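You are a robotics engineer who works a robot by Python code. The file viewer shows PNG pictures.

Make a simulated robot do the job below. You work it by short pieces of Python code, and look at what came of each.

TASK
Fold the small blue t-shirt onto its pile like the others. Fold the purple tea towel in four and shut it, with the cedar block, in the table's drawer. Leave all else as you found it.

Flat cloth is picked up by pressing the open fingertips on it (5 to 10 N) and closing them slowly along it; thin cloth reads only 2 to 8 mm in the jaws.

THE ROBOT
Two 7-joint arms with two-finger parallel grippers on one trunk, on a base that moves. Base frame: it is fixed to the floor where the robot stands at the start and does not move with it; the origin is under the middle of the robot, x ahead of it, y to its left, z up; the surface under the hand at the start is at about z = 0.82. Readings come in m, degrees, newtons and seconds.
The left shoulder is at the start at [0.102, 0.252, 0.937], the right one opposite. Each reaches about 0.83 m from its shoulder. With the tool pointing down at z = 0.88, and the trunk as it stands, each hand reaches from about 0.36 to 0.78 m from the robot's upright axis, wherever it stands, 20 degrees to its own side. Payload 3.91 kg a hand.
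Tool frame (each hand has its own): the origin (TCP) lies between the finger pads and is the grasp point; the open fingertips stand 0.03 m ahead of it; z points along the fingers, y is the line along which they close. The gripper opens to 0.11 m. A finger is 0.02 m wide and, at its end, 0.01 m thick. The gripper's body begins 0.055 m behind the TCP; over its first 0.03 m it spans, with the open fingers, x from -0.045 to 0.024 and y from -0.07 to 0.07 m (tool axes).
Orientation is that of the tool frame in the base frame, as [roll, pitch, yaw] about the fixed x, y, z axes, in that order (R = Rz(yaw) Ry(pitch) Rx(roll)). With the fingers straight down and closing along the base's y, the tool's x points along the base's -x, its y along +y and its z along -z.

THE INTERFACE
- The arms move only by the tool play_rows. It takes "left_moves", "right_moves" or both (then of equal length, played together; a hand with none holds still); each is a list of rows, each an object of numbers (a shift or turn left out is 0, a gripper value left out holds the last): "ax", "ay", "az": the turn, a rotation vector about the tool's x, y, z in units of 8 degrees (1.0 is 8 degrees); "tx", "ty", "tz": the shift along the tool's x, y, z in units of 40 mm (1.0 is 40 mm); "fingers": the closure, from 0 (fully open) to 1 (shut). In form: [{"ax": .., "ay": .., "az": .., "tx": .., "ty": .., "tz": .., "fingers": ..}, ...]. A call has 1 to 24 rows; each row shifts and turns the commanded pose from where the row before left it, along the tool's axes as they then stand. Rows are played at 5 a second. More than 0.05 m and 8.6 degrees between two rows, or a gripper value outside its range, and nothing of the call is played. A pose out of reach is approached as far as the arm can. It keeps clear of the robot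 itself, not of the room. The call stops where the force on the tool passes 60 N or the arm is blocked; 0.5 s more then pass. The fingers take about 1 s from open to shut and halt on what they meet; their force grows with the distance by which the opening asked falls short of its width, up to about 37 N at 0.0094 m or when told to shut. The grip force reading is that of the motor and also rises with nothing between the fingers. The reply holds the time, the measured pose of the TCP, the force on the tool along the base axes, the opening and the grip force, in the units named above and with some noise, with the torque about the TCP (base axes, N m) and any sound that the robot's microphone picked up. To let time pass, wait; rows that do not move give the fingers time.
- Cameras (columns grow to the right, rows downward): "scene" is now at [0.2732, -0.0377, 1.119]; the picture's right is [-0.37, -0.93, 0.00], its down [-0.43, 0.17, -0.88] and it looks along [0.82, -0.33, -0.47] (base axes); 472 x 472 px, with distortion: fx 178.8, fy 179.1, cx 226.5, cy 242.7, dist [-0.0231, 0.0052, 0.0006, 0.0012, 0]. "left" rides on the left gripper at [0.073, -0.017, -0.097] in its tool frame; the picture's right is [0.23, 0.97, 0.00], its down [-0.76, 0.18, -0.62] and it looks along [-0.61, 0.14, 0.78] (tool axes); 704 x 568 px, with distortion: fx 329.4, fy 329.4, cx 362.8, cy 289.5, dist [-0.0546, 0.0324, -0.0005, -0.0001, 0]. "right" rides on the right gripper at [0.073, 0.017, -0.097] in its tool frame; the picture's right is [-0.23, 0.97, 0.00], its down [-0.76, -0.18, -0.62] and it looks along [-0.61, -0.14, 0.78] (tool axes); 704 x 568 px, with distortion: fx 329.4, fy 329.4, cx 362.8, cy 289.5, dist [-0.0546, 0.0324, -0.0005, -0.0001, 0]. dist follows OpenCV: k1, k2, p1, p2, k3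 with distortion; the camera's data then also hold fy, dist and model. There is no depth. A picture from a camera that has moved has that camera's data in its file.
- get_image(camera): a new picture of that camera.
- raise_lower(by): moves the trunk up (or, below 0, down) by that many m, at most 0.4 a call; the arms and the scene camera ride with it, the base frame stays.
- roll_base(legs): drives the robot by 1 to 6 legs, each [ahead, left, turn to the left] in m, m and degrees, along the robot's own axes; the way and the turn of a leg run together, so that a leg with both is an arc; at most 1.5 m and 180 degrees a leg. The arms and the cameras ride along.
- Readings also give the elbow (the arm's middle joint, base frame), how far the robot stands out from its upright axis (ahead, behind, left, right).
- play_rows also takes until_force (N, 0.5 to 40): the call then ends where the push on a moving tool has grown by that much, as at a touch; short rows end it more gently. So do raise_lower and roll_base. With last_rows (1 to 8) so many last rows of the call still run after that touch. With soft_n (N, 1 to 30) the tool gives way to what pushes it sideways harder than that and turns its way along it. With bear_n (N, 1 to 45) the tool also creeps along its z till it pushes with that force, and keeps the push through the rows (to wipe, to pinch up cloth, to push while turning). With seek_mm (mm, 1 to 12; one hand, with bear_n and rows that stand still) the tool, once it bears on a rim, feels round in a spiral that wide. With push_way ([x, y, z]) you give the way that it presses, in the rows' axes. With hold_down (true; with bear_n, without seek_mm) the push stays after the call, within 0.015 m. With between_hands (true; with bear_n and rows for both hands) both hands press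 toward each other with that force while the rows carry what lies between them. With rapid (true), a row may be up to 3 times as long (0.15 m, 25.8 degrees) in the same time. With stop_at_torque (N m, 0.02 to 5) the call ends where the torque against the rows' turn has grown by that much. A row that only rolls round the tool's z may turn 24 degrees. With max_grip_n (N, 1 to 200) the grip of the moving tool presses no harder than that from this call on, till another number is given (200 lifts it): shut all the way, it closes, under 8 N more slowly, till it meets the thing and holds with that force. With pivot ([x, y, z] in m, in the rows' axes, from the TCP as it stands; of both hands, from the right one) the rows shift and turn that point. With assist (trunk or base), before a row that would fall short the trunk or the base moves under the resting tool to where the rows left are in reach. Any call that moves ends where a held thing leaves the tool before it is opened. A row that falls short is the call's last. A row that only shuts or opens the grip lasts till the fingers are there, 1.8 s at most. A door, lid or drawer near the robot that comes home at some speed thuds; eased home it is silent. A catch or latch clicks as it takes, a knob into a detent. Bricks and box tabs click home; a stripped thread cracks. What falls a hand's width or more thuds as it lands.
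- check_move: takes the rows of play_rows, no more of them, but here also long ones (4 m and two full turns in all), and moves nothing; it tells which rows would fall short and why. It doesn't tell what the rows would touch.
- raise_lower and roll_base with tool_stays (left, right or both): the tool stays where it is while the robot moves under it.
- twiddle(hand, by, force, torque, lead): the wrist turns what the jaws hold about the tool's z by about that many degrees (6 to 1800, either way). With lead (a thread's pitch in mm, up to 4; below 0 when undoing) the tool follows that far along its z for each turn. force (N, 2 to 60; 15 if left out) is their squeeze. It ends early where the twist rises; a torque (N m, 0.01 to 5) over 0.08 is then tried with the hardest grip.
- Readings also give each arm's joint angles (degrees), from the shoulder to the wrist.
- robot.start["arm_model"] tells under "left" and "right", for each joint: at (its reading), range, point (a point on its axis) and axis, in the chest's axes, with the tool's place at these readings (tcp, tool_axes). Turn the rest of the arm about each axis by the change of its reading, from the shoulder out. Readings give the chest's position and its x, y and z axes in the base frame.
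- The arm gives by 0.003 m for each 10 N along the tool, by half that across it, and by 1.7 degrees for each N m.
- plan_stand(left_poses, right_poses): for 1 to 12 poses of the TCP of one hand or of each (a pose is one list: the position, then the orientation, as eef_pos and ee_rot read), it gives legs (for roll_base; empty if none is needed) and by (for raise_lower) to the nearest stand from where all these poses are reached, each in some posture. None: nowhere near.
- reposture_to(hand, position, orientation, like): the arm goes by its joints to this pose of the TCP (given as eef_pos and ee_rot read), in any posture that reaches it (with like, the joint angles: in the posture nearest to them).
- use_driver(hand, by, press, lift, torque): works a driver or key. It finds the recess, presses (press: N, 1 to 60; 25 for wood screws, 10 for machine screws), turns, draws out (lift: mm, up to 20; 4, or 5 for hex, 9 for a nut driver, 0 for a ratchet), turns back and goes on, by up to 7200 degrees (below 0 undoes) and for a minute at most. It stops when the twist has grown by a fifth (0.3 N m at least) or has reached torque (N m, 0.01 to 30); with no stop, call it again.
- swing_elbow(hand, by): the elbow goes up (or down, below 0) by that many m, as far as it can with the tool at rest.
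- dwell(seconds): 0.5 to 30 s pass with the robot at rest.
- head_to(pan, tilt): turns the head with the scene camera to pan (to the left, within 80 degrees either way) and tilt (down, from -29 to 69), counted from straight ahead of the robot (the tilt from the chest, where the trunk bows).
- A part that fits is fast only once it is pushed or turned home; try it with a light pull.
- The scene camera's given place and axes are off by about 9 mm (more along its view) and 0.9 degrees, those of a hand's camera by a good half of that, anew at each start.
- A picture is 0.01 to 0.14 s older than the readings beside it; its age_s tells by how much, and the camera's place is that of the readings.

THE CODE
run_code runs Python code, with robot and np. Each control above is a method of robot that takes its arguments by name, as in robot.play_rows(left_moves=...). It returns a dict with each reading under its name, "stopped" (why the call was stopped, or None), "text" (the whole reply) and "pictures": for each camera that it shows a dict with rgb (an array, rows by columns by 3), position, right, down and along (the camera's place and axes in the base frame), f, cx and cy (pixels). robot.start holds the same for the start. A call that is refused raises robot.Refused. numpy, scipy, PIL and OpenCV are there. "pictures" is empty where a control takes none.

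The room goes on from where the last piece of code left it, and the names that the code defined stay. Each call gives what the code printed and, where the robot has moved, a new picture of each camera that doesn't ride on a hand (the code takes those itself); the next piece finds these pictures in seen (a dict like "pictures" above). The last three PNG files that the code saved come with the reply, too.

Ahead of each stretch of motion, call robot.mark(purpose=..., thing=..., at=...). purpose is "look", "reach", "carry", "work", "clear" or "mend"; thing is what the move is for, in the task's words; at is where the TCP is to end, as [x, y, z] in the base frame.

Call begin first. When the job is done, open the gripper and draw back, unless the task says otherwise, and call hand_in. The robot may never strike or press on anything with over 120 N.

Request:
begin()

```text
The code runs in /workdir/runs/start0.
time_s: 0.0
left_eef_pos: [0.483, -0.0385, 1.0118]
left_ee_rot: [179.7, 0.2, 179.8]
left_ft_force: [0.0, 0.0, 0.0]
left_ft_torque: [0.0, 0.0, 0.0]
left_opening: 0.1102
left_gripper_force: 0.0
left_joint angles: [160.8, 3.1, -85.2, 74.0, 119.1, -104.1, 75.6]
left_elbow: [0.385, 0.24, 1.1139]
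right_eef_pos: [0.3459, -0.4131, 1.0809]
right_ee_rot: [-179.6, -0.1, -179.7]
right_ft_force: [0.0, 0.0, 0.0]
right_ft_torque: [0.0, 0.0, 0.0]
right_opening: 0.1102
right_gripper_force: 0.1
right_joint angles: [56.0, 135.7, 10.3, 103.6, 141.1, -103.7, 16.8]
right_elbow: [0.061, -0.4809, 1.1771]
trunk travel left (down, up): [-0.196, 0.318]
robot x, y, heading: [-0.0004, -0.0014, 0.2]
stands out: [0.53, 0.32, 0.32, 0.56]
chest position: [0.0868, 0.0, 0.9491]
chest axes: [[0.7751, 0.0, -0.6319], [0.0, 1.0, 0.0], [0.6319, 0.0, 0.7751]]
head pan, tilt: [-21.6, 27.8]
at 0 s; pictures: scene
```

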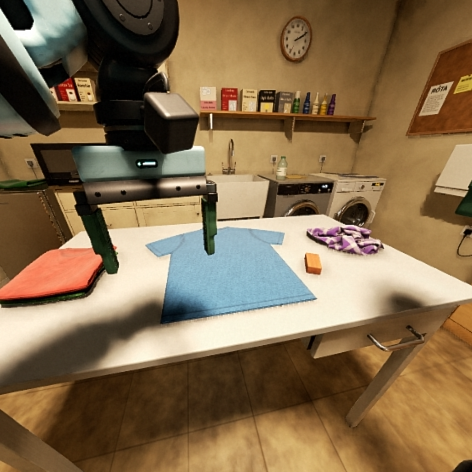

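```python
from PIL import Image
import cv2, json
print(robot.start.keys())
for k,v in robot.start.items():
    if k not in('pictures','text'): print(k,v)
def save(p,name,s=1):
    im=Image.fromarray(np.asarray(p['rgb']).astype(np.uint8))
    if s!=1: im=im.resize((int(im.width*s),int(im.height*s)),Image.LANCZOS)
    im.save(name)
P={}
for c in ['scene','left','right']:
    r=robot.get_image(camera=c)
    P[c]=r['pictures'][c]
    print({k:v for k,v in P[c].items() if k!='rgb'})
save(P['scene'],'s.png',3); save(P['left'],'l.png',1.5); save(P['right'],'r.png',1.5)
```

```text
dict_keys(['stopped', 'text', 'time_s', 'left_eef_pos', 'left_ee_rot', 'left_ft_force', 'left_ft_torque', 'left_opening', 'left_gripper_force', 'left_joint angles', 'left_elbow', 'right_eef_pos', 'right_ee_rot', 'right_ft_force', 'right_ft_torque', 'right_opening', 'right_gripper_force', 'right_joint angles', 'right_elbow', 'trunk travel left (down, up)', 'robot x, y, heading', 'stands out', 'chest position', 'chest axes', 'head pan, tilt', 'pictures', 'arm_model'])
stopped None
time_s 0.0
left_eef_pos [0.483, -0.0385, 1.0118]
left_ee_rot [179.7, 0.2, 179.8]
left_ft_force [0.0, 0.0, 0.0]
left_ft_torque [0.0, 0.0, 0.0]
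left_opening 0.1102
left_gripper_force 0.0
left_joint angles [160.8, 3.1, -85.2, 74.0, 119.1, -104.1, 75.6]
left_elbow [0.385, 0.24, 1.1139]
right_eef_pos [0.3459, -0.4131, 1.0809]
right_ee_rot [-179.6, -0.1, -179.7]
right_ft_force [0.0, 0.0, 0.0]
right_ft_torque [0.0, 0.0, 0.0]
right_opening 0.1102
right_gripper_force 0.1
right_joint angles [56.0, 135.7, 10.3, 103.6, 141.1, -103.7, 16.8]
right_elbow [0.061, -0.4809, 1.1771]
trunk travel left (down, up) [-0.196, 0.318]
robot x, y, heading [-0.0004, -0.0014, 0.2]
stands out [0.53, 0.32, 0.32, 0.56]
chest position [0.0868, 0.0, 0.9491]
chest axes [[0.7751, 0.0, -0.6319], [0.0, 1.0, 0.0], [0.6319, 0.0, 0.7751]]
head pan, tilt [-21.6, 27.8]
arm_model {'left': {'at': [160.82, 3.09, -85.22, 74.01, 119.06, -104.09, 75.64], 'range': [[-66.0, 170.0], [-23.0, 147.0], [-147.0, 147.0], [2.0, 144.0], [-164.0, 164.0], [-115.0, 115.0], [-172.0, 172.0]], 'point': [[0.02, 0.182, 0.0], [0.02, 0.252, 0.0], [0.0528, 0.2574, 0.0942], [0.1274, 0.2401, 0.3162], [0.1404, 0.1573, 0.3757], [0.1471, -0.0395, 0.4456], [0.182, -0.0392, 0.4031]], 'axis': [[0.0, -1.0, 0.0], [-0.9445, 0.0, 0.3286], [-0.3281, -0.0538, -0.9431], [0.9427, -0.0832, -0.3232], [-0.0317, 0.9418, -0.3348], [-0.7482, -0.2444, -0.6168], [-0.635, -0.0053, 0.7725]], 'slides': [False, False, False, False, False, False, False], 'tcp': [0.2677, -0.0385, 0.2988], 'tool_axes': [[-0.7725, 0.0038, -0.635], [-0.0004, 1.0, 0.0065], [0.635, 0.0053, -0.7725]]}, 'right': {'at': [55.99, 135.65, 10.32, 103.56, 141.08, -103.67, 16.84], 'range': [[-66.0, 170.0], [-23.0, 147.0], [-147.0, 147.0], [2.0, 144.0], [-164.0, 164.0], [-115.0, 115.0], [-172.0, 172.0]], 'point': [[0.02, -0.182, 0.0], [0.02, -0.252, 0.0], [-0.0392, -0.3218, 0.0399], [-0.1639, -0.4808, 0.1597], [-0.1217, -0.4719, 0.253], [-0.002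, -0.4117, 0.4132], [0.0327, -0.412, 0.3705]], 'axis': [[0.0, -1.0, 0.0], [-0.5593, 0.0, -0.829], [-0.5928, -0.699, 0.4], [-0.6702, 0.7036, 0.2362], [0.573, 0.2884, 0.7671], [0.2252, -0.9554, 0.191], [0.6302, -0.0066, -0.7764]], 'slides': [False, False, False, False, False, False, False], 'tcp': [0.1177, -0.4129, 0.2657], 'tool_axes': [[-0.7764, -0.0058, -0.6302], [-0.0003, 1.0, -0.0088], [0.6302, -0.0066, -0.7764]]}}
{'position': array([ 0.2732, -0.0377,  1.119 ]), 'right': array([-0.3675, -0.93  ,  0.    ]), 'down': array([-0.4337,  0.1714, -0.8846]), 'along': array([ 0.8227, -0.3251, -0.4663]), 'f': 178.8, 'cx': 226.5, 'cy': 242.7, 'fy': 179.1, 'dist': array([-0.0231,  0.0052,  0.0006,  0.0012,  0.    ]), 'model': 'radial', 'age_s': 0.114}
{'position': array([ 0.4096, -0.0554,  1.1089]), 'right': array([-0.2232,  0.9748,  0.0042]), 'down': array([0.7591, 0.171 , 0.6281]), 'along': array([ 0.6115,  0.1433, -0.7781]), 'f': 329.4, 'cx': 362.8, 'cy': 289.5, 'fy': 329.4, 'dist': array([-0.0546,  0.0324, -0.0005, -0.0001,  0.    ]), 'model': 'radial', 'age_s': 0.089}
{'position': array([ 0.2726, -0.3962,  1.1772]), 'right': array([ 0.222 ,  0.975 , -0.0064]), 'down': array([ 0.7633, -0.1696,  0.6234]), 'along': array([ 0.6067, -0.1433, -0.7818]), 'f': 329.4, 'cx': 362.8, 'cy': 289.5, 'fy': 329.4, 'dist': array([-0.0546,  0.0324, -0.0005, -0.0001,  0.    ]), 'model': 'radial', 'age_s': 0.085}
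at 0 s; pictures: s.png, l.png, r.png
```

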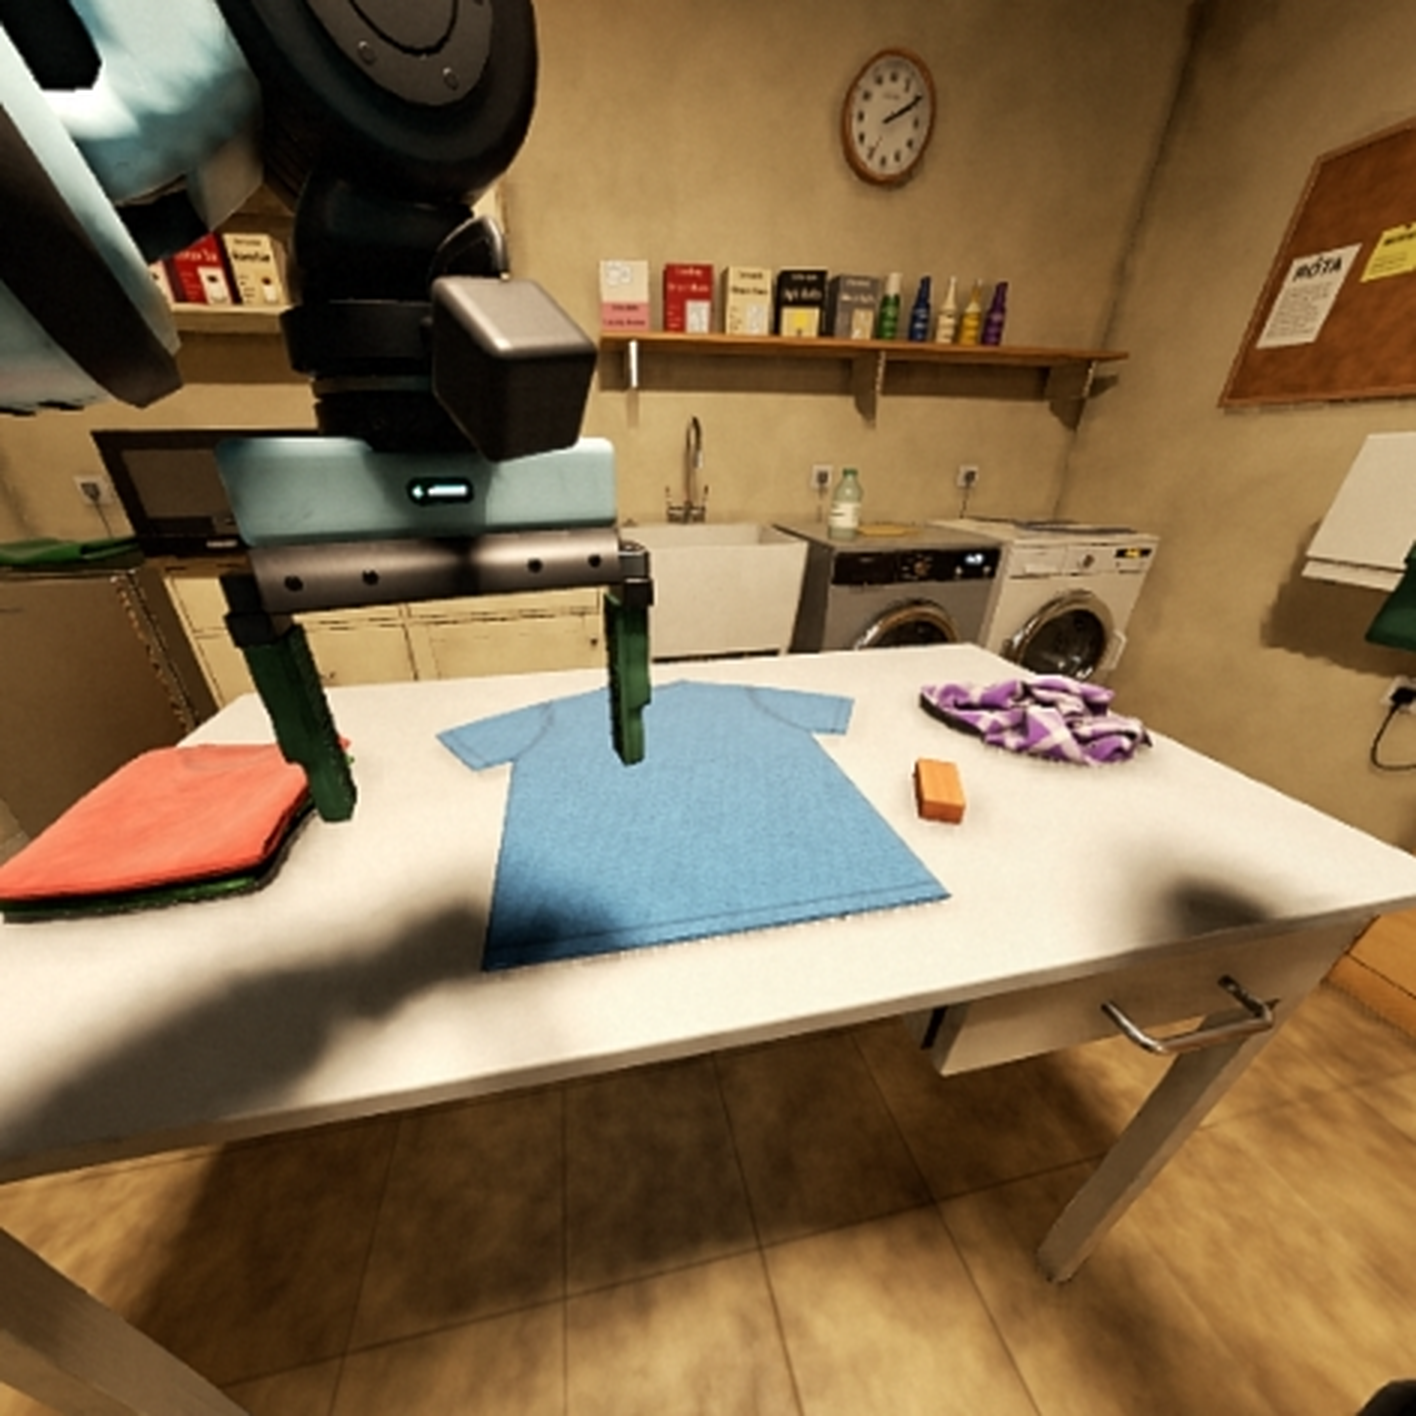

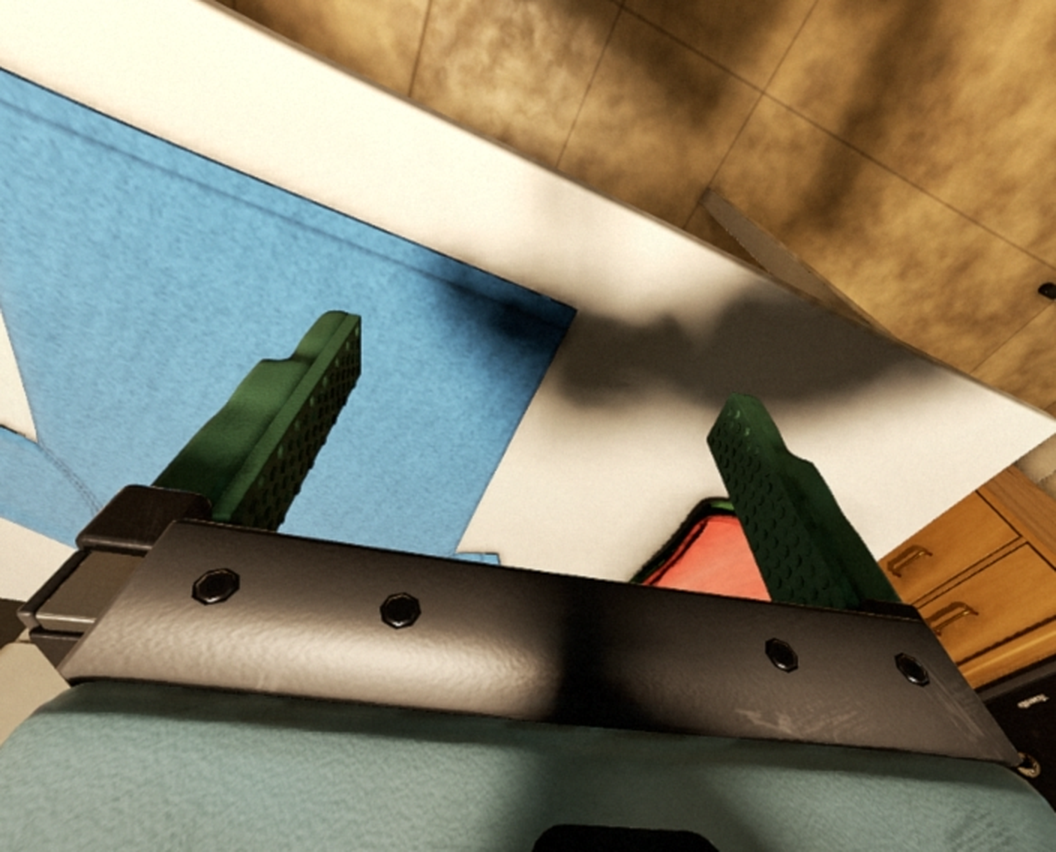

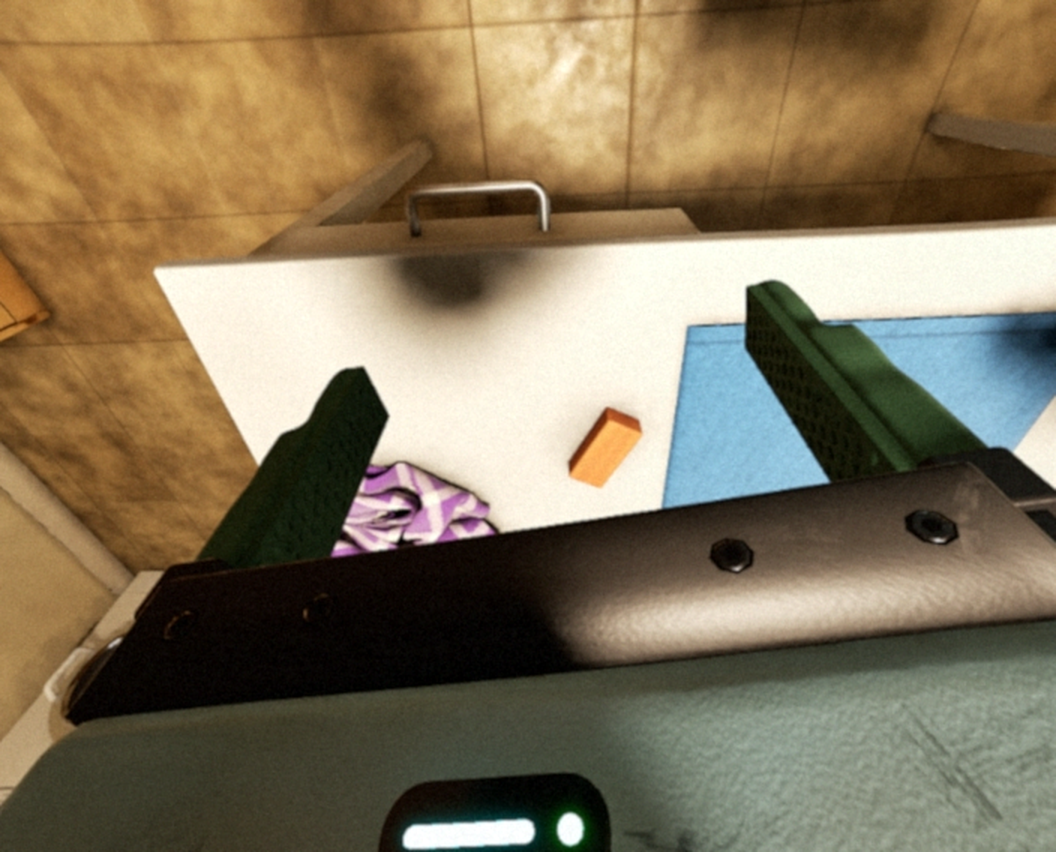

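```python
from scipy.spatial.transform import Rotation as Rot
from PIL import ImageDraw
def K(p): return np.array([[p['f'],0,p['cx']],[0,p.get('fy',p['f']),p['cy']],[0,0,1.]])
def Rc(p): return np.array([p['right'],p['down'],p['along']],float)
def ray(p,u,v):
    n=cv2.undistortPoints(np.array([[[u,v]]],float),K(p),np.array(p['dist'],float))[0,0]
    d=Rc(p).T@np.array([n[0],n[1],1.]); return np.array(p['position'],float),d/np.linalg.norm(d)
def hit(p,u,v,z=0.82):
    o,d=ray(p,u,v); return o+d*(z-o[2])/d[2]
def proj(p,X):
    X=np.atleast_2d(X); c=(X-np.array(p['position']))@Rc(p).T
    x=c[:,0]/c[:,2]; y=c[:,1]/c[:,2]; k1,k2,p1,p2,k3=p['dist']; r2=x*x+y*y
    f=1+k1*r2+k2*r2*r2
    xd=x*f+2*p1*x*y+p2*(r2+2*x*x); yd=y*f+p1*(r2+2*y*y)+2*p2*x*y
    uv=np.stack([p['f']*xd+p['cx'],p.get('fy',p['f'])*yd+p['cy']],1)
    uv[(c[:,2]<0.01)|(r2>4)]=-1e4
    return uv
def tri(obs):
    A=np.zeros((3,3));b=np.zeros(3);L=[]
    for p,u,v in obs:
        o,d=ray(p,u,v);M=np.eye(3)-np.outer(d,d);A+=M;b+=M@o;L.append((o,M))
    X=np.linalg.solve(A,b);return X,[round(float(np.linalg.norm(M@(X-o))),4) for o,M in L]
def ortho(p,name=None,xr=(0.3,1.15),yr=(-0.85,0.65),z=0.82,res=0.001,grid=0.1,pts=None):
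    xs=np.arange(xr[1],xr[0],-res); ys=np.arange(yr[1],yr[0],-res)
    Xg,Yg=np.meshgrid(xs,ys,indexing='ij')
    uv=proj(p,np.stack([Xg.ravel(),Yg.ravel(),np.full(Xg.size,z)],1)).astype(np.float32)
    im=cv2.remap(np.asarray(p['rgb']).astype(np.uint8),uv[:,0].reshape(Xg.shape),uv[:,1].reshape(Xg.shape),cv2.INTER_CUBIC)
    if name:
        I=Image.fromarray(im); D=ImageDraw.Draw(I,'RGBA')
        if grid:
          for x in np.arange(np.ceil(xr[0]/grid)*grid,xr[1],grid):
            r=(xr[1]-x)/res; D.line([(0,r),(I.width,r)],fill=(255,0,0,70)); D.text((2,r),'%.2f'%x,fill=(255,0,0,255))
          for y in np.arange(np.ceil(yr[0]/grid)*grid,yr[1],grid):
            c=(yr[1]-y)/res; D.line([(c,0),(c,I.height)],fill=(255,0,0,70)); D.text((c+2,2),'%.2f'%y,fill=(255,0,0,255))
        if pts is not None:
            for q in pts:
                c=(yr[1]-q[1])/res; r=(xr[1]-q[0])/res; D.ellipse([c-3,r-3,c+3,r+3],outline=(0,255,0,255),width=2)
        I.save(name)
    return im
S,L,R=P['scene'],P['left'],P['right']
print('hem L',tri([(S,483/3,970/3),(L,577/1.5,310/1.5)]))
print('hem R',tri([(S,951/3,897/3),(R,689/1.5,325/1.5)]))
print('tab corner',hit(R,154/1.5,268/1.5))
ortho(S,'s.png');ortho(L,'l.png');ortho(R,'r.png')
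```

```text
hem L (array([ 0.53350327, -0.0048503 ,  0.82259134]), [0.0001, 0.0001])
hem R (array([ 0.46504454, -0.3269115 ,  0.82825286]), [0.0021, 0.0021])
tab corner [ 0.33207849 -0.71070286  0.82      ]
at 0 s; pictures: s.png, l.png, r.png
```

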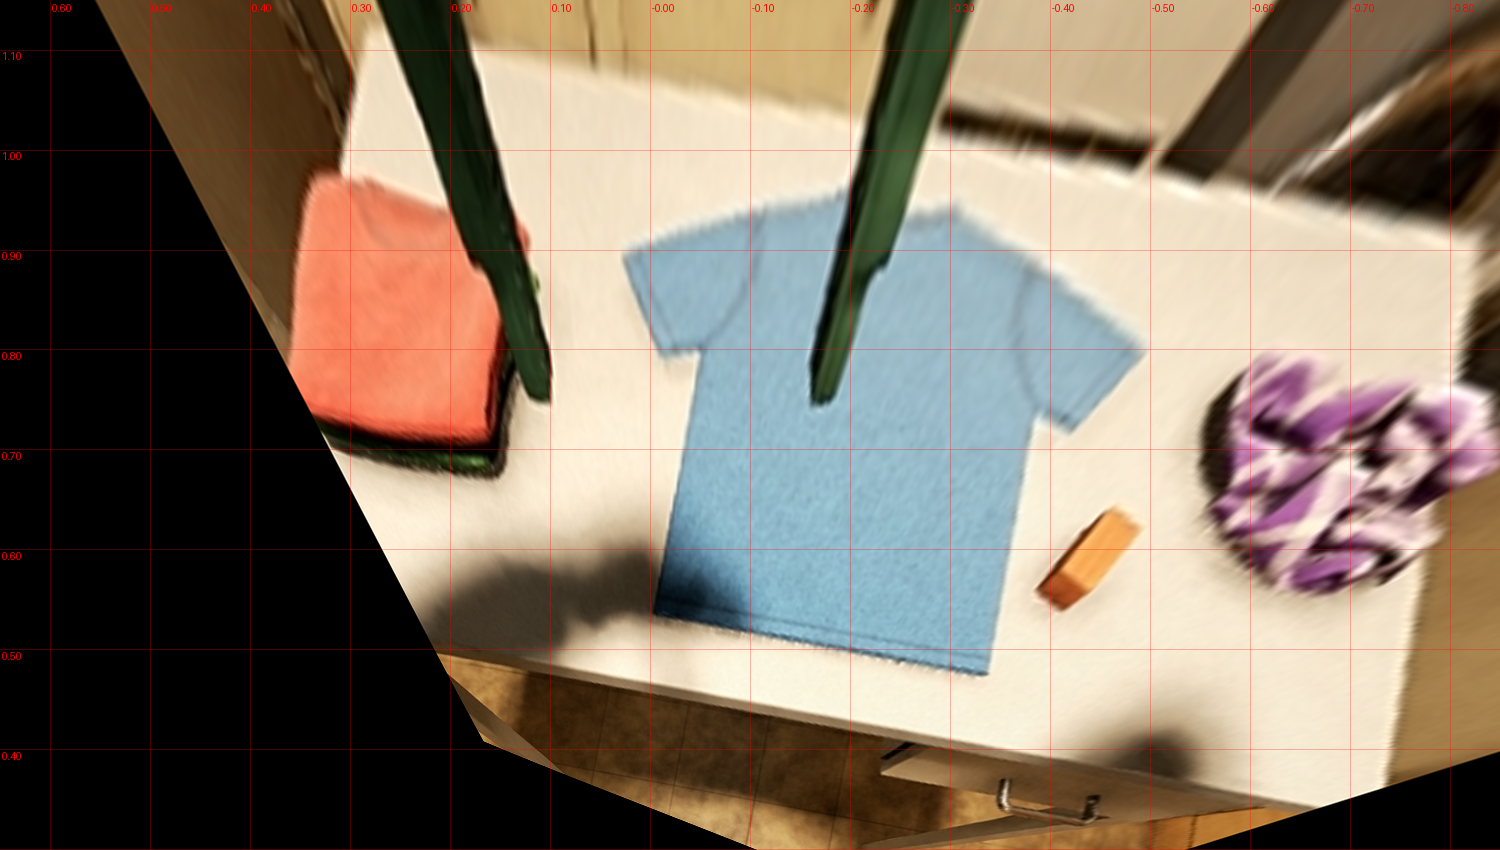

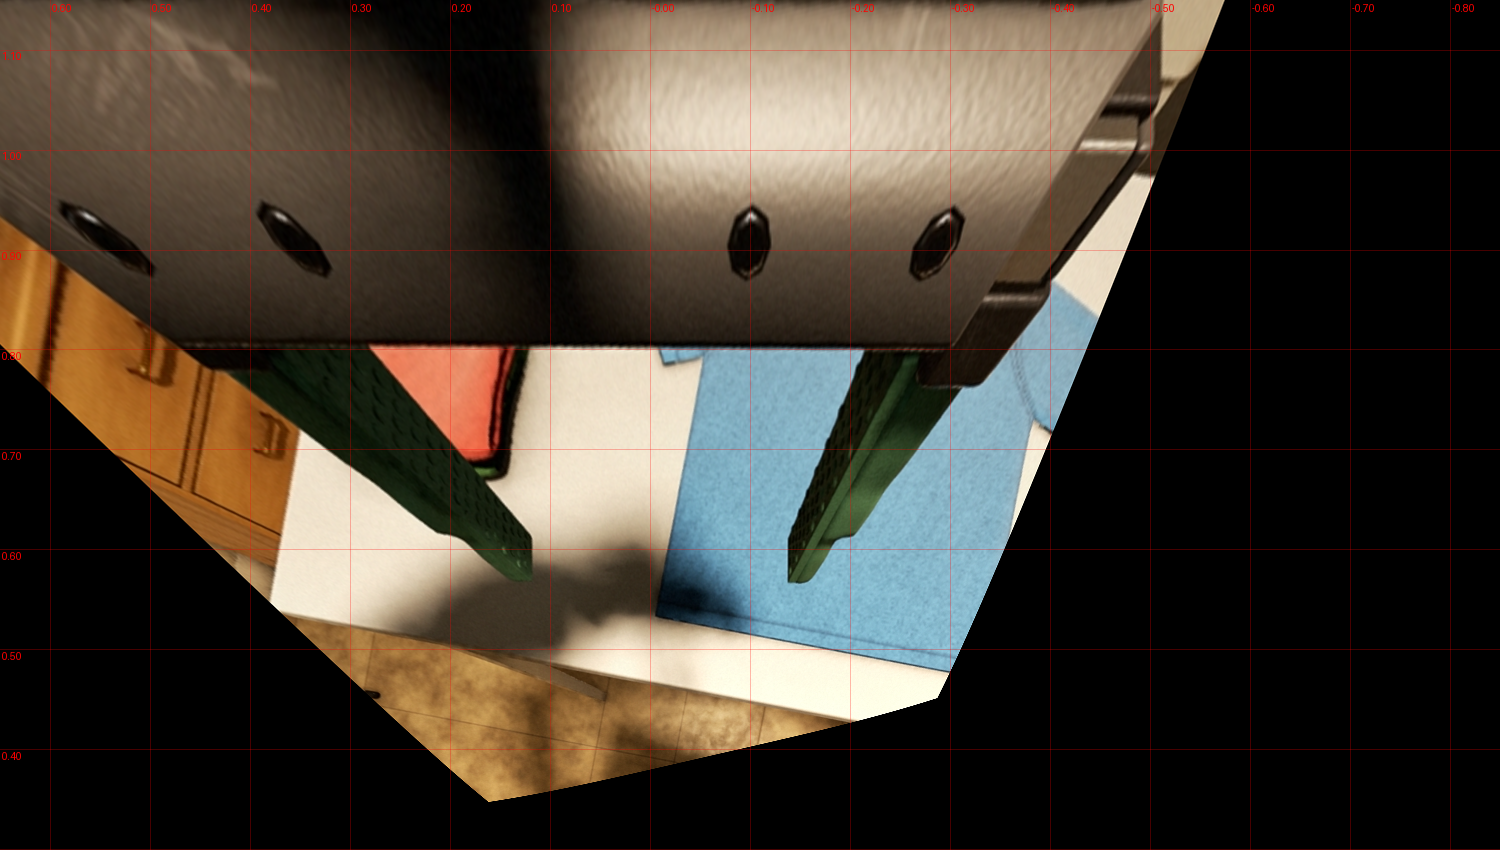

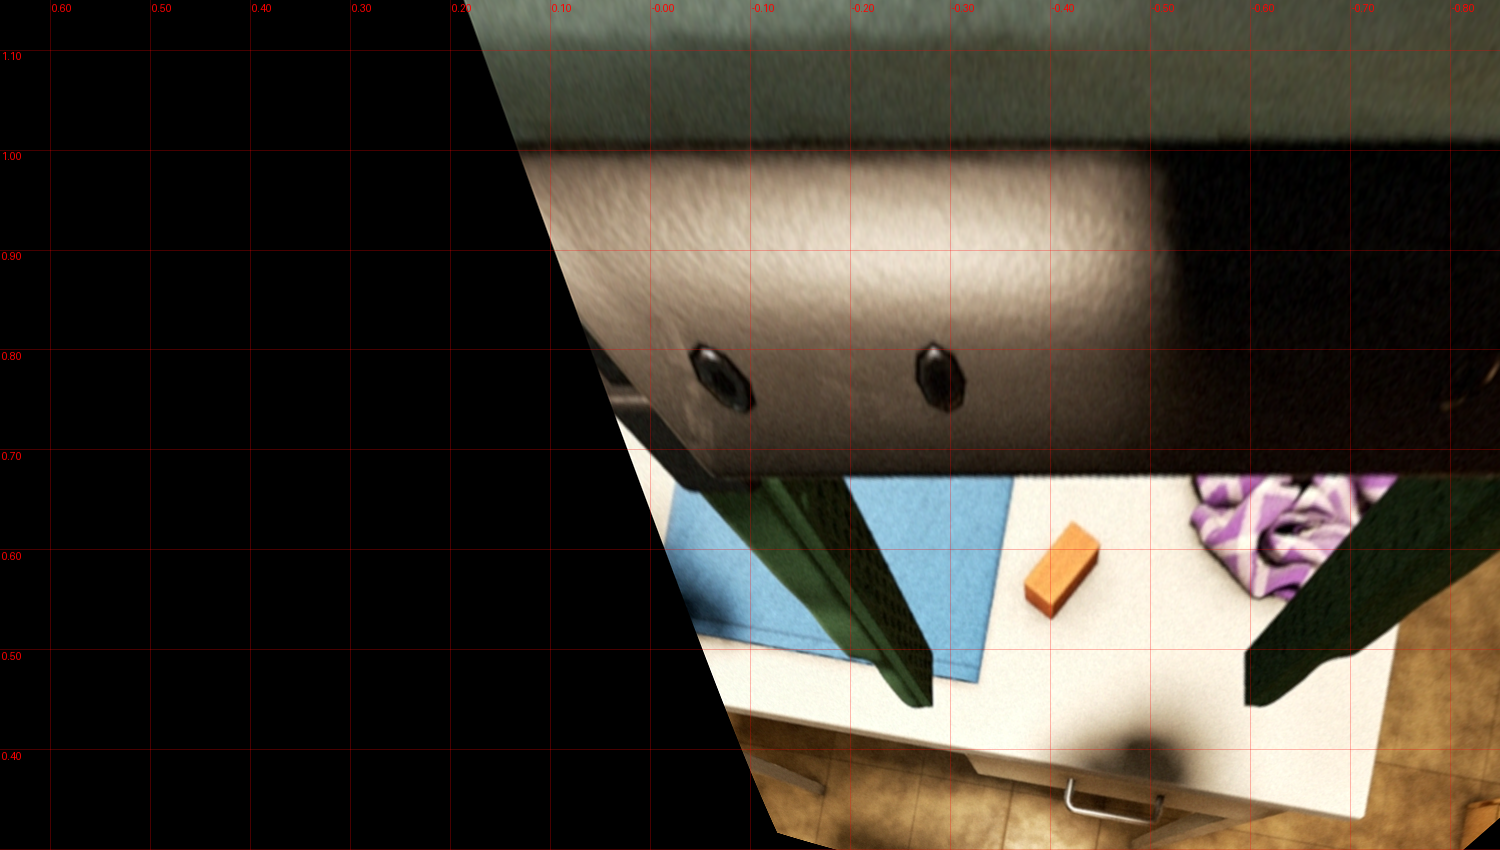

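```python
import time
# table edge direction
e=[hit(R,154/1.5,268/1.5,0.822),hit(R,1050/1.5,219/1.5,0.822),hit(L,1050/1.5,428/1.5,0.822),hit(L,205/1.5,0,0.822)]
print(np.round(e,3))
A=np.radians(-10.4); eu=np.array([np.cos(A),np.sin(A),0]); ev=np.array([-np.sin(A),np.cos(A),0]); ez=np.array([0,0,1.])
def W(u,v,z): return eu*u+ev*v+ez*z
def T(p): p=np.array(p,float); return np.array([p@eu,p@ev,p[2]])
print(np.round([T(q) for q in e],3))
def orthoT(p,name=None,ur=(0.35,1.12),vr=(-0.72,0.55),z=0.823,res=0.001,grid=0.05,pts=None):
    us=np.arange(ur[1],ur[0],-res); vs=np.arange(vr[1],vr[0],-res)
    U,V=np.meshgrid(us,vs,indexing='ij')
    X=U.reshape(-1,1)*eu+V.reshape(-1,1)*ev+z*ez
    uv=proj(p,X).astype(np.float32)
    im=cv2.remap(np.asarray(p['rgb']).astype(np.uint8),uv[:,0].reshape(U.shape),uv[:,1].reshape(U.shape),cv2.INTER_CUBIC)
    if name:
        I=Image.fromarray(im); D=ImageDraw.Draw(I,'RGBA')
        if grid:
          for x in np.arange(np.ceil(ur[0]/grid)*grid,ur[1],grid):
            r=(ur[1]-x)/res; D.line([(0,r),(I.width,r)],fill=(255,0,0,50)); D.text((2,r),'%.2f'%x,fill=(255,0,0,255))
          for y in np.arange(np.ceil(vr[0]/grid)*grid,vr[1],grid):
            c=(vr[1]-y)/res; D.line([(c,0),(c,I.height)],fill=(255,0,0,50)); D.text((c+2,2),'%.2f'%y,fill=(255,0,0,255))
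        if pts is not None:
            for q in pts:
                c=(vr[1]-q[1])/res; r=(ur[1]-q[0])/res; D.ellipse([c-4,r-4,c+4,r+4],outline=(0,200,0,255),width=2)
        I.save(name)
    return im
orthoT(S,'s.png')
def crop(p,box,name,s=4):
    Image.fromarray(np.asarray(p['rgb']).astype(np.uint8)).crop(box).resize(((box[2]-box[0])*s,(box[3]-box[1])*s),Image.LANCZOS).save(name)
crop(S,(0,215,300,330),'l.png',5)
# tool orientation: yaw about vertical relative to table; base = fingers down, closing along v, camera toward robot
R0=np.array([-eu,ev,-ez]).T
def O(yaw=0,tu=0,tv=0):
    # yaw about z (deg), then tilt about table u axis (tu) and v axis (tv)
    return (Rot.from_rotvec(ev*np.radians(tv))*Rot.from_rotvec(eu*np.radians(tu))*Rot.from_rotvec(ez*np.radians(yaw))).as_matrix()@R0
def pose6(p,Rm): return [float(x) for x in p]+[float(x) for x in Rot.from_matrix(Rm).as_euler('xyz',degrees=True)]
zt=0.855
for tv in (0,-15):
  r=robot.plan_stand(left_poses=[pose6(W(0.86,0.165,zt),O(0,0,tv)),pose6(W(0.86,-0.12,zt),O(0,0,tv)),pose6(W(0.545,-0.22,zt),O()),pose6(W(0.545,-0.11,zt),O())],
   right_poses=[pose6(W(0.545,0.075,zt),O()),pose6(W(0.545,-0.035,zt),O()),pose6(W(0.86,-0.315,zt),O(0,0,tv)),pose6(W(0.86,-0.03,zt),O(0,0,tv))])
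  print(r)
```

```text
[[ 0.332 -0.709  0.822]
 [ 0.44  -0.08   0.822]
 [ 0.545  0.371  0.822]
 [ 0.429 -0.203  0.822]]
[[ 0.454 -0.637  0.822]
 [ 0.447  0.     0.822]
 [ 0.469  0.463  0.822]
 [ 0.458 -0.122  0.822]]
{'stopped': None, 'text': 'legs: None\nby: None', 'legs': None, 'by': None, 'pictures': {}}
{'stopped': None, 'text': 'legs: [[0.225, -0.075, 0.0], [0.0, 0.0, -15.0]]\nby: 0.1', 'legs': [[0.225, -0.075, 0.0], [0.0, 0.0, -15.0]], 'by': 0.1, 'pictures': {}}
at 0 s; pictures: scene, s.png, l.png
```

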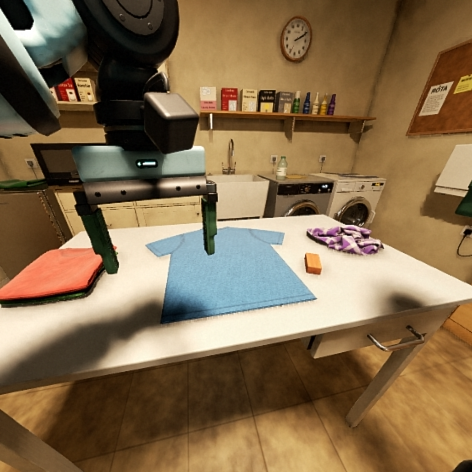

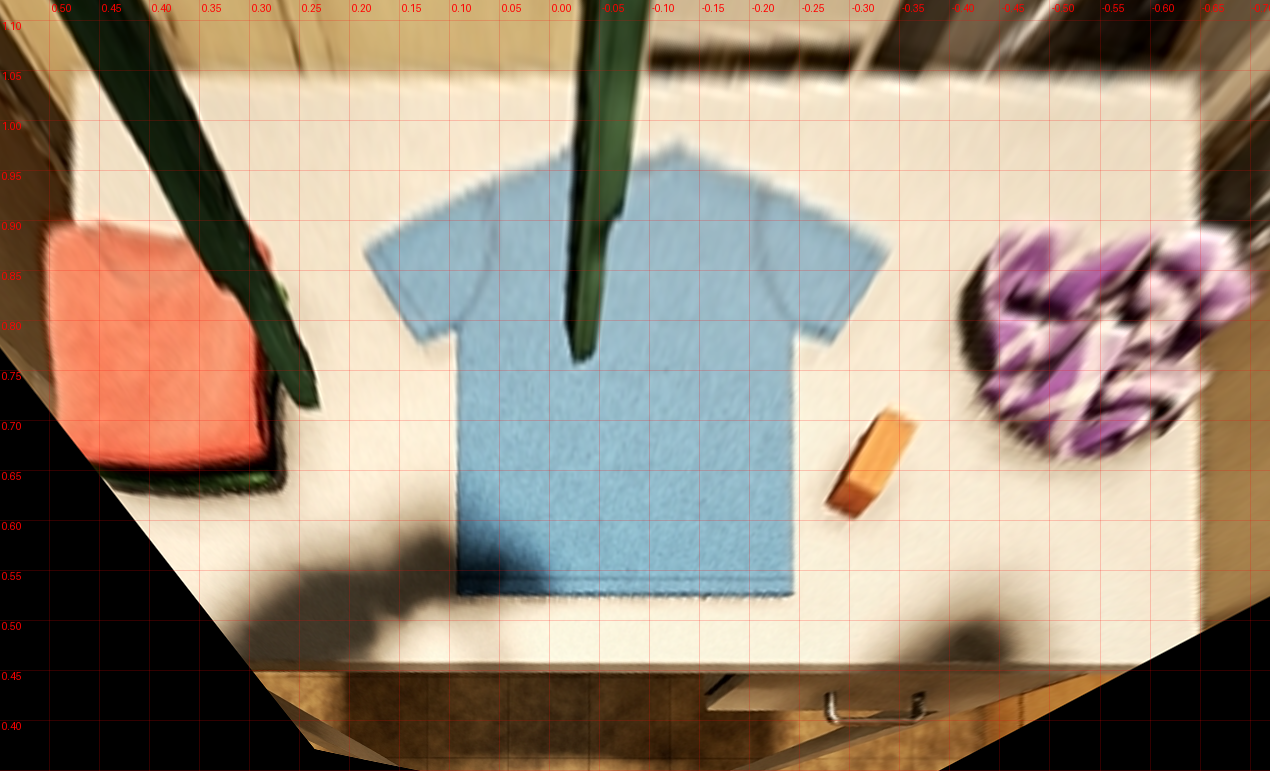

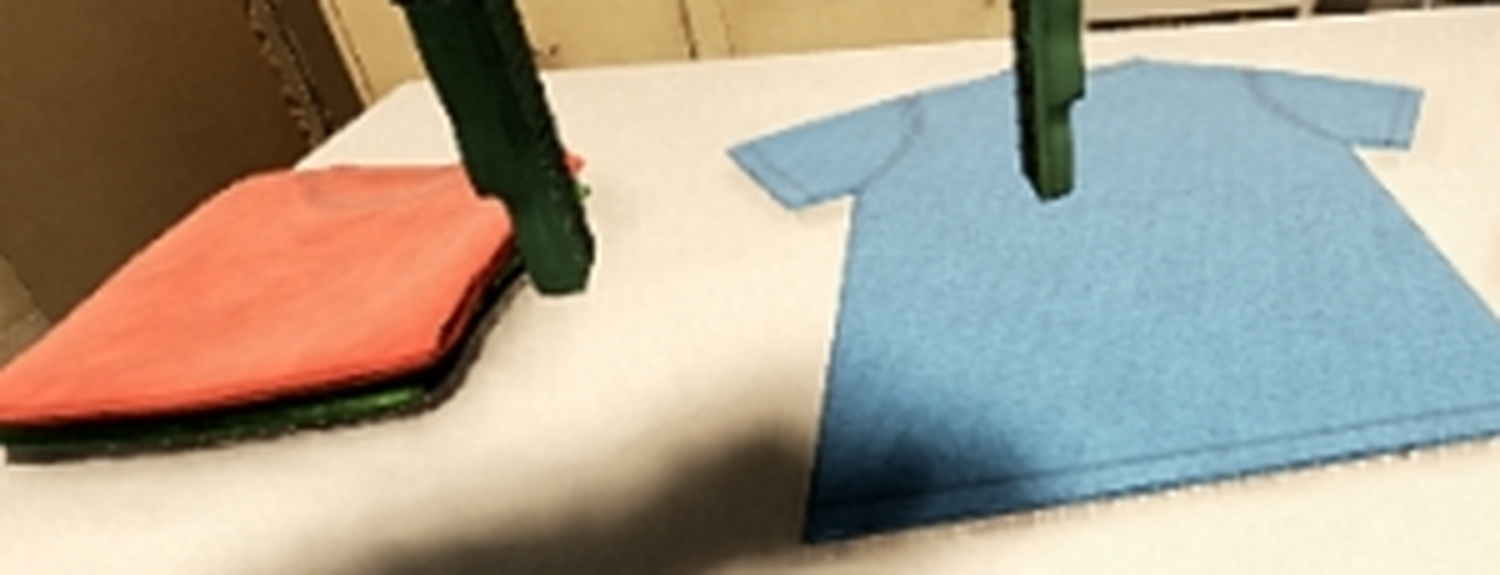

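```python
from scipy.optimize import least_squares
AM=robot.start['arm_model']
def fk(h,q):
    m=AM[h]; Rm=np.eye(3); t=np.zeros(3); pts=[]
    for i in range(7):
        p=np.array(m['point'][i]); a=np.array(m['axis'][i]); a=a/np.linalg.norm(a)
        pts.append(Rm@p+t)
        Ri=Rot.from_rotvec(a*np.radians(q[i]-m['at'][i])).as_matrix()
        t=Rm@(p-Ri@p)+t; Rm=Rm@Ri
    return Rm@np.array(m['tcp'])+t, Rm@np.array(m['tool_axes']).T, np.array(pts)
p,Rm,pts=fk('left',AM['left']['at'])
C0=np.array(robot.start['chest position']); CA0=np.array(robot.start['chest axes']).T
print(C0+CA0@p, CA0@Rm, np.round(C0+pts@CA0.T,3))
for u in (0.9,1.0,1.1,1.2,1.3):
    r=robot.plan_stand(left_poses=[pose6(W(u,0.0,zt),O())],right_poses=[pose6(W(u,-0.16,zt),O())]); print(u,r['legs'],r['by'])
print(robot.start['text'])
```

```text
[ 0.48310599 -0.0385      1.01154025] [[-1.00002125  0.00379731  0.00404575]
 [ 0.0038      1.          0.0053    ]
 [-0.00404575  0.00529091 -1.00002125]] [[ 0.102  0.182  0.936]
 [ 0.102  0.252  0.936]
 [ 0.187  0.257  0.989]
 [ 0.385  0.24   1.114]
 [ 0.433  0.157  1.152]
 [ 0.482 -0.04   1.202]
 [ 0.483 -0.039  1.147]]
0.9 [[0.375, -0.075, 0.0], [0.0, 0.0, -15.0]] 0.2
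1.0 [[1.2, -0.3, 0.0]] -0.1
1.1 [[1.2, -0.3, 0.0]] -0.1
1.2 [[1.2, -0.525, 0.0], [0.0, 0.0, -30.0]] -0.1
1.3 [[1.2, -0.675, 0.0], [0.0, 0.0, 60.0]] 0.1
time_s: 0.0
left_eef_pos: [0.483, -0.0385, 1.0118]
left_ee_rot: [179.7, 0.2, 179.8]
left_ft_force: [0.0, 0.0, 0.0]
left_ft_torque: [0.0, 0.0, 0.0]
left_opening: 0.1102
left_gripper_force: 0.0
left_joint angles: [160.8, 3.1, -85.2, 74.0, 119.1, -104.1, 75.6]
left_elbow: [0.385, 0.24, 1.1139]
right_eef_pos: [0.3459, -0.4131, 1.0809]
right_ee_rot: [-179.6, -0.1, -179.7]
right_ft_force: [0.0, 0.0, 0.0]
right_ft_torque: [0.0, 0.0, 0.0]
right_opening: 0.1102
right_gripper_force: 0.1
right_joint angles: [56.0, 135.7, 10.3, 103.6, 141.1, -103.7, 16.8]
right_elbow: [0.061, -0.4809, 1.1771]
trunk travel left (down, up): [-0.196, 0.318]
robot x, y, heading: [-0.0004, -0.0014, 0.2]
stands out: [0.53, 0.32, 0.32, 0.56]
chest position: [0.0868, 0.0, 0.9491]
chest axes: [[0.7751, 0.0, -0.6319], [0.0, 1.0, 0.0], [0.6319, 0.0, 0.7751]]
head pan, tilt: [-21.6, 27.8]
at 0 s; pictures: scene
```

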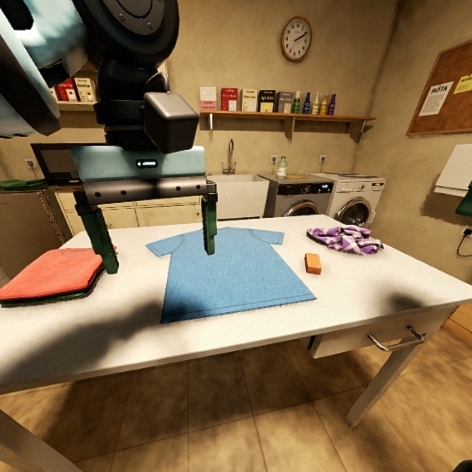

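```python
Rb=np.diag([-1,1,-1.])
def Ob(yaw=0,tx=0,ty=0): return (Rot.from_rotvec([0,np.radians(ty),0])*Rot.from_rotvec([np.radians(tx),0,0])*Rot.from_rotvec([0,0,np.radians(yaw)])).as_matrix()@Rb
t0=time.time()
for y in (0.2,0.0):
  for x in (0.25,0.3,0.34,0.7,0.74,0.78,0.82):
    r=robot.plan_stand(left_poses=[pose6([x,y,zt],Ob())]); print(y,x,r['legs'],r['by'])
print(time.time()-t0)
```

```text
0.2 0.25 [[-0.075, 0.0, 0.0]] -0.1
0.2 0.3 [] -0.1
0.2 0.34 [] -0.1
0.2 0.7 [[0.15, 0.0, 0.0]] 0.0
0.2 0.74 [[0.15, 0.0, 0.0]] 0.0
0.2 0.78 [[0.225, 0.0, 0.0]] 0.0
0.2 0.82 [[0.225, 0.0, 0.0]] 0.0
0.0 0.25 [] 0.1
0.0 0.3 [] 0.1
0.0 0.34 [] 0.1
0.0 0.7 [[0.15, -0.075, 0.0]] 0.0
0.0 0.74 [[0.15, -0.15, 0.0]] 0.0
0.0 0.78 [[0.225, -0.075, 0.0]] 0.0
0.0 0.82 [[0.225, -0.15, 0.0]] 0.0
2.5104269981384277
at 0 s; pictures: scene
```

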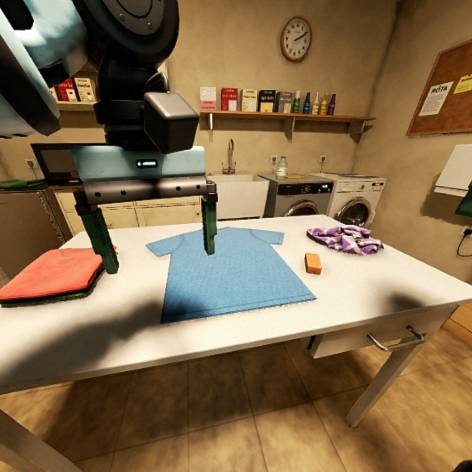

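```python
ST=dict(robot.start)
def upd(r):
    for k,v in r.items():
        if k not in('pictures',): ST[k]=v
    return r
def cur(h): return np.array(ST[h+'_eef_pos'],float), Rot.from_euler('xyz',ST[h+'_ee_rot'],degrees=True).as_matrix()
def ik(h,p,Rm,C,CA,q0=None,tries=6,marg=4):
    lo=np.array([r[0] for r in AM[h]['range']])+marg; hi=np.array([r[1] for r in AM[h]['range']])-marg
    pc=CA.T@(p-C); Rcc=CA.T@Rm; best=None; rng=np.random.default_rng(0)
    for t in range(tries):
        qs=np.clip(q0,lo+.1,hi-.1) if (q0 is not None and t==0) else rng.uniform(lo,hi)
        def f(q):
            a,b,_=fk(h,q); return np.r_[(a-pc)*100,Rot.from_matrix(Rcc.T@b).as_rotvec()*20,(q-qs)*1e-4]
        s=least_squares(f,qs,bounds=(lo,hi),max_nfev=60)
        e=np.linalg.norm(s.fun[:6]); el=C+CA@fk(h,s.x)[2][3]
        if best is None or e<best[0]: best=(e,s.x,el)
        if e<0.05 and el[2]>0.95: return (e,s.x,el)
    return best
def chest_at(u,v,dh=0,yaw=0,pitch=39.2,x=0.0868,z=0.9491):
    Rz=Rot.from_euler('z',A+np.radians(yaw)).as_matrix()
    return W(u,v,0)+Rz@np.array([x,0,z+dh]), Rz@Rot.from_euler('y',pitch,degrees=True).as_matrix()
t0=time.time()
for ub,dh in ((0.15,0),(0.2,0),(0.15,0.1),(0.2,0.1)):
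    C,CA=chest_at(ub,-0.074,dh); out=[]
    for h,u,v,o in (('left',0.86,0.165,O()),('left',0.86,-0.12,O()),('left',0.86,-0.12,O(0,40)),('right',0.545,0.075,O()),('right',0.545,-0.035,O(0,40)),('left',0.95,0.0,O(0,0,0)),('left',0.93,-0.15,O(0,0,0))):
        e,q,el=ik(h,W(u,v,zt),o,C,CA,ST[h+'_joint angles'],3); out.append(round(e,2))
    print(ub,dh,out)
print(time.time()-t0)
```

```text
0.15 0 [np.float64(0.0), np.float64(3.12), np.float64(8.17), np.float64(0.0), np.float64(0.0), np.float64(6.2), np.float64(8.57)]
0.2 0 [np.float64(0.0), np.float64(0.0), np.float64(5.7), np.float64(0.0), np.float64(0.0), np.float64(2.73), np.float64(5.41)]
0.15 0.1 [np.float64(0.0), np.float64(2.5), np.float64(7.92), np.float64(0.0), np.float64(0.0), np.float64(5.62), np.float64(8.05)]
0.2 0.1 [np.float64(0.0), np.float64(0.0), np.float64(5.39), np.float64(0.0), np.float64(0.0), np.float64(2.1), np.float64(4.84)]
10.118341207504272
at 0 s; pictures: none, as the robot has not moved
```

```python
def show(r,keys=('stopped','time_s')):
    upd(r); print('stopped:',r.get('stopped'),'t',r.get('time_s'))
    for h in('left','right'):
        if h+'_eef_pos' in r: print(h,'T',np.round(T(r[h+'_eef_pos']),4),'rot',r[h+'_ee_rot'],'F',r[h+'_ft_force'],'open',r[h+'_opening'],'g',r[h+'_gripper_force'],'q',r[h+'_joint angles'],'elb',np.round(T(r[h+'_elbow']),2))
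    for k in r:
        if 'sound' in k or 'heard' in k or 'mean' in k: print(k,r[k])
robot.mark(purpose='look',thing='small blue t-shirt',at=[0.483,-0.0385,1.11])
r=robot.raise_lower(by=0.1); upd(r)
r=robot.head_to(pan=0,tilt=58); upd(r); print(r['text'])
S1=robot.get_image(camera='scene')['pictures']['scene']; save(S1,'s.png',2.5)
print({k:v for k,v in S1.items() if k!='rgb'})
```

```text
time_s: 3.1
left_eef_pos: [0.483, -0.038, 1.1116]
left_ee_rot: [179.8, 0.3, 179.7]
left_ft_force: [0.1, 0.1, -0.1]
left_ft_torque: [-0.02, 0.01, -0.01]
left_opening: 0.1102
left_gripper_force: 0.0
left_joint angles: [145.1, -0.4, -70.4, 68.7, 104.0, -115.1, 75.6]
left_elbow: [0.3871, 0.2208, 1.1661]
right_eef_pos: [0.3461, -0.4127, 1.1804]
right_ee_rot: [-179.6, -0.1, -179.6]
right_ft_force: [-0.1, 0.2, -0.3]
right_ft_torque: [-0.03, -0.01, 0.0]
right_opening: 0.1102
right_gripper_force: 0.0
right_joint angles: [42.6, 129.0, 21.8, 100.5, 136.1, -108.1, 22.4]
right_elbow: [0.0749, -0.5041, 1.255]
trunk travel left (down, up): [-0.296, 0.218]
robot x, y, heading: [-0.0004, -0.0014, 0.2]
stands out: [0.53, 0.32, 0.32, 0.58]
chest position: [0.0646, 0.0, 1.0464]
chest axes: [[0.831, 0.0, -0.5563], [0.0, 1.0, 0.0], [0.5563, 0.0, 0.831]]
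head pan, tilt: [0.0, 58.1]
{'position': array([ 0.2218, -0.    ,  1.1763]), 'right': array([-7.e-04, -1.e+00,  0.e+00]), 'down': array([-8.485e-01,  6.000e-04, -5.291e-01]), 'along': array([ 5.291e-01, -4.000e-04, -8.485e-01]), 'f': 178.8, 'cx': 226.5, 'cy': 242.7, 'fy': 179.1, 'dist': array([-0.0231,  0.0052,  0.0006,  0.0012,  0.    ]), 'model': 'radial', 'age_s': 0.097}
at 3 s; pictures: scene, s.png
```

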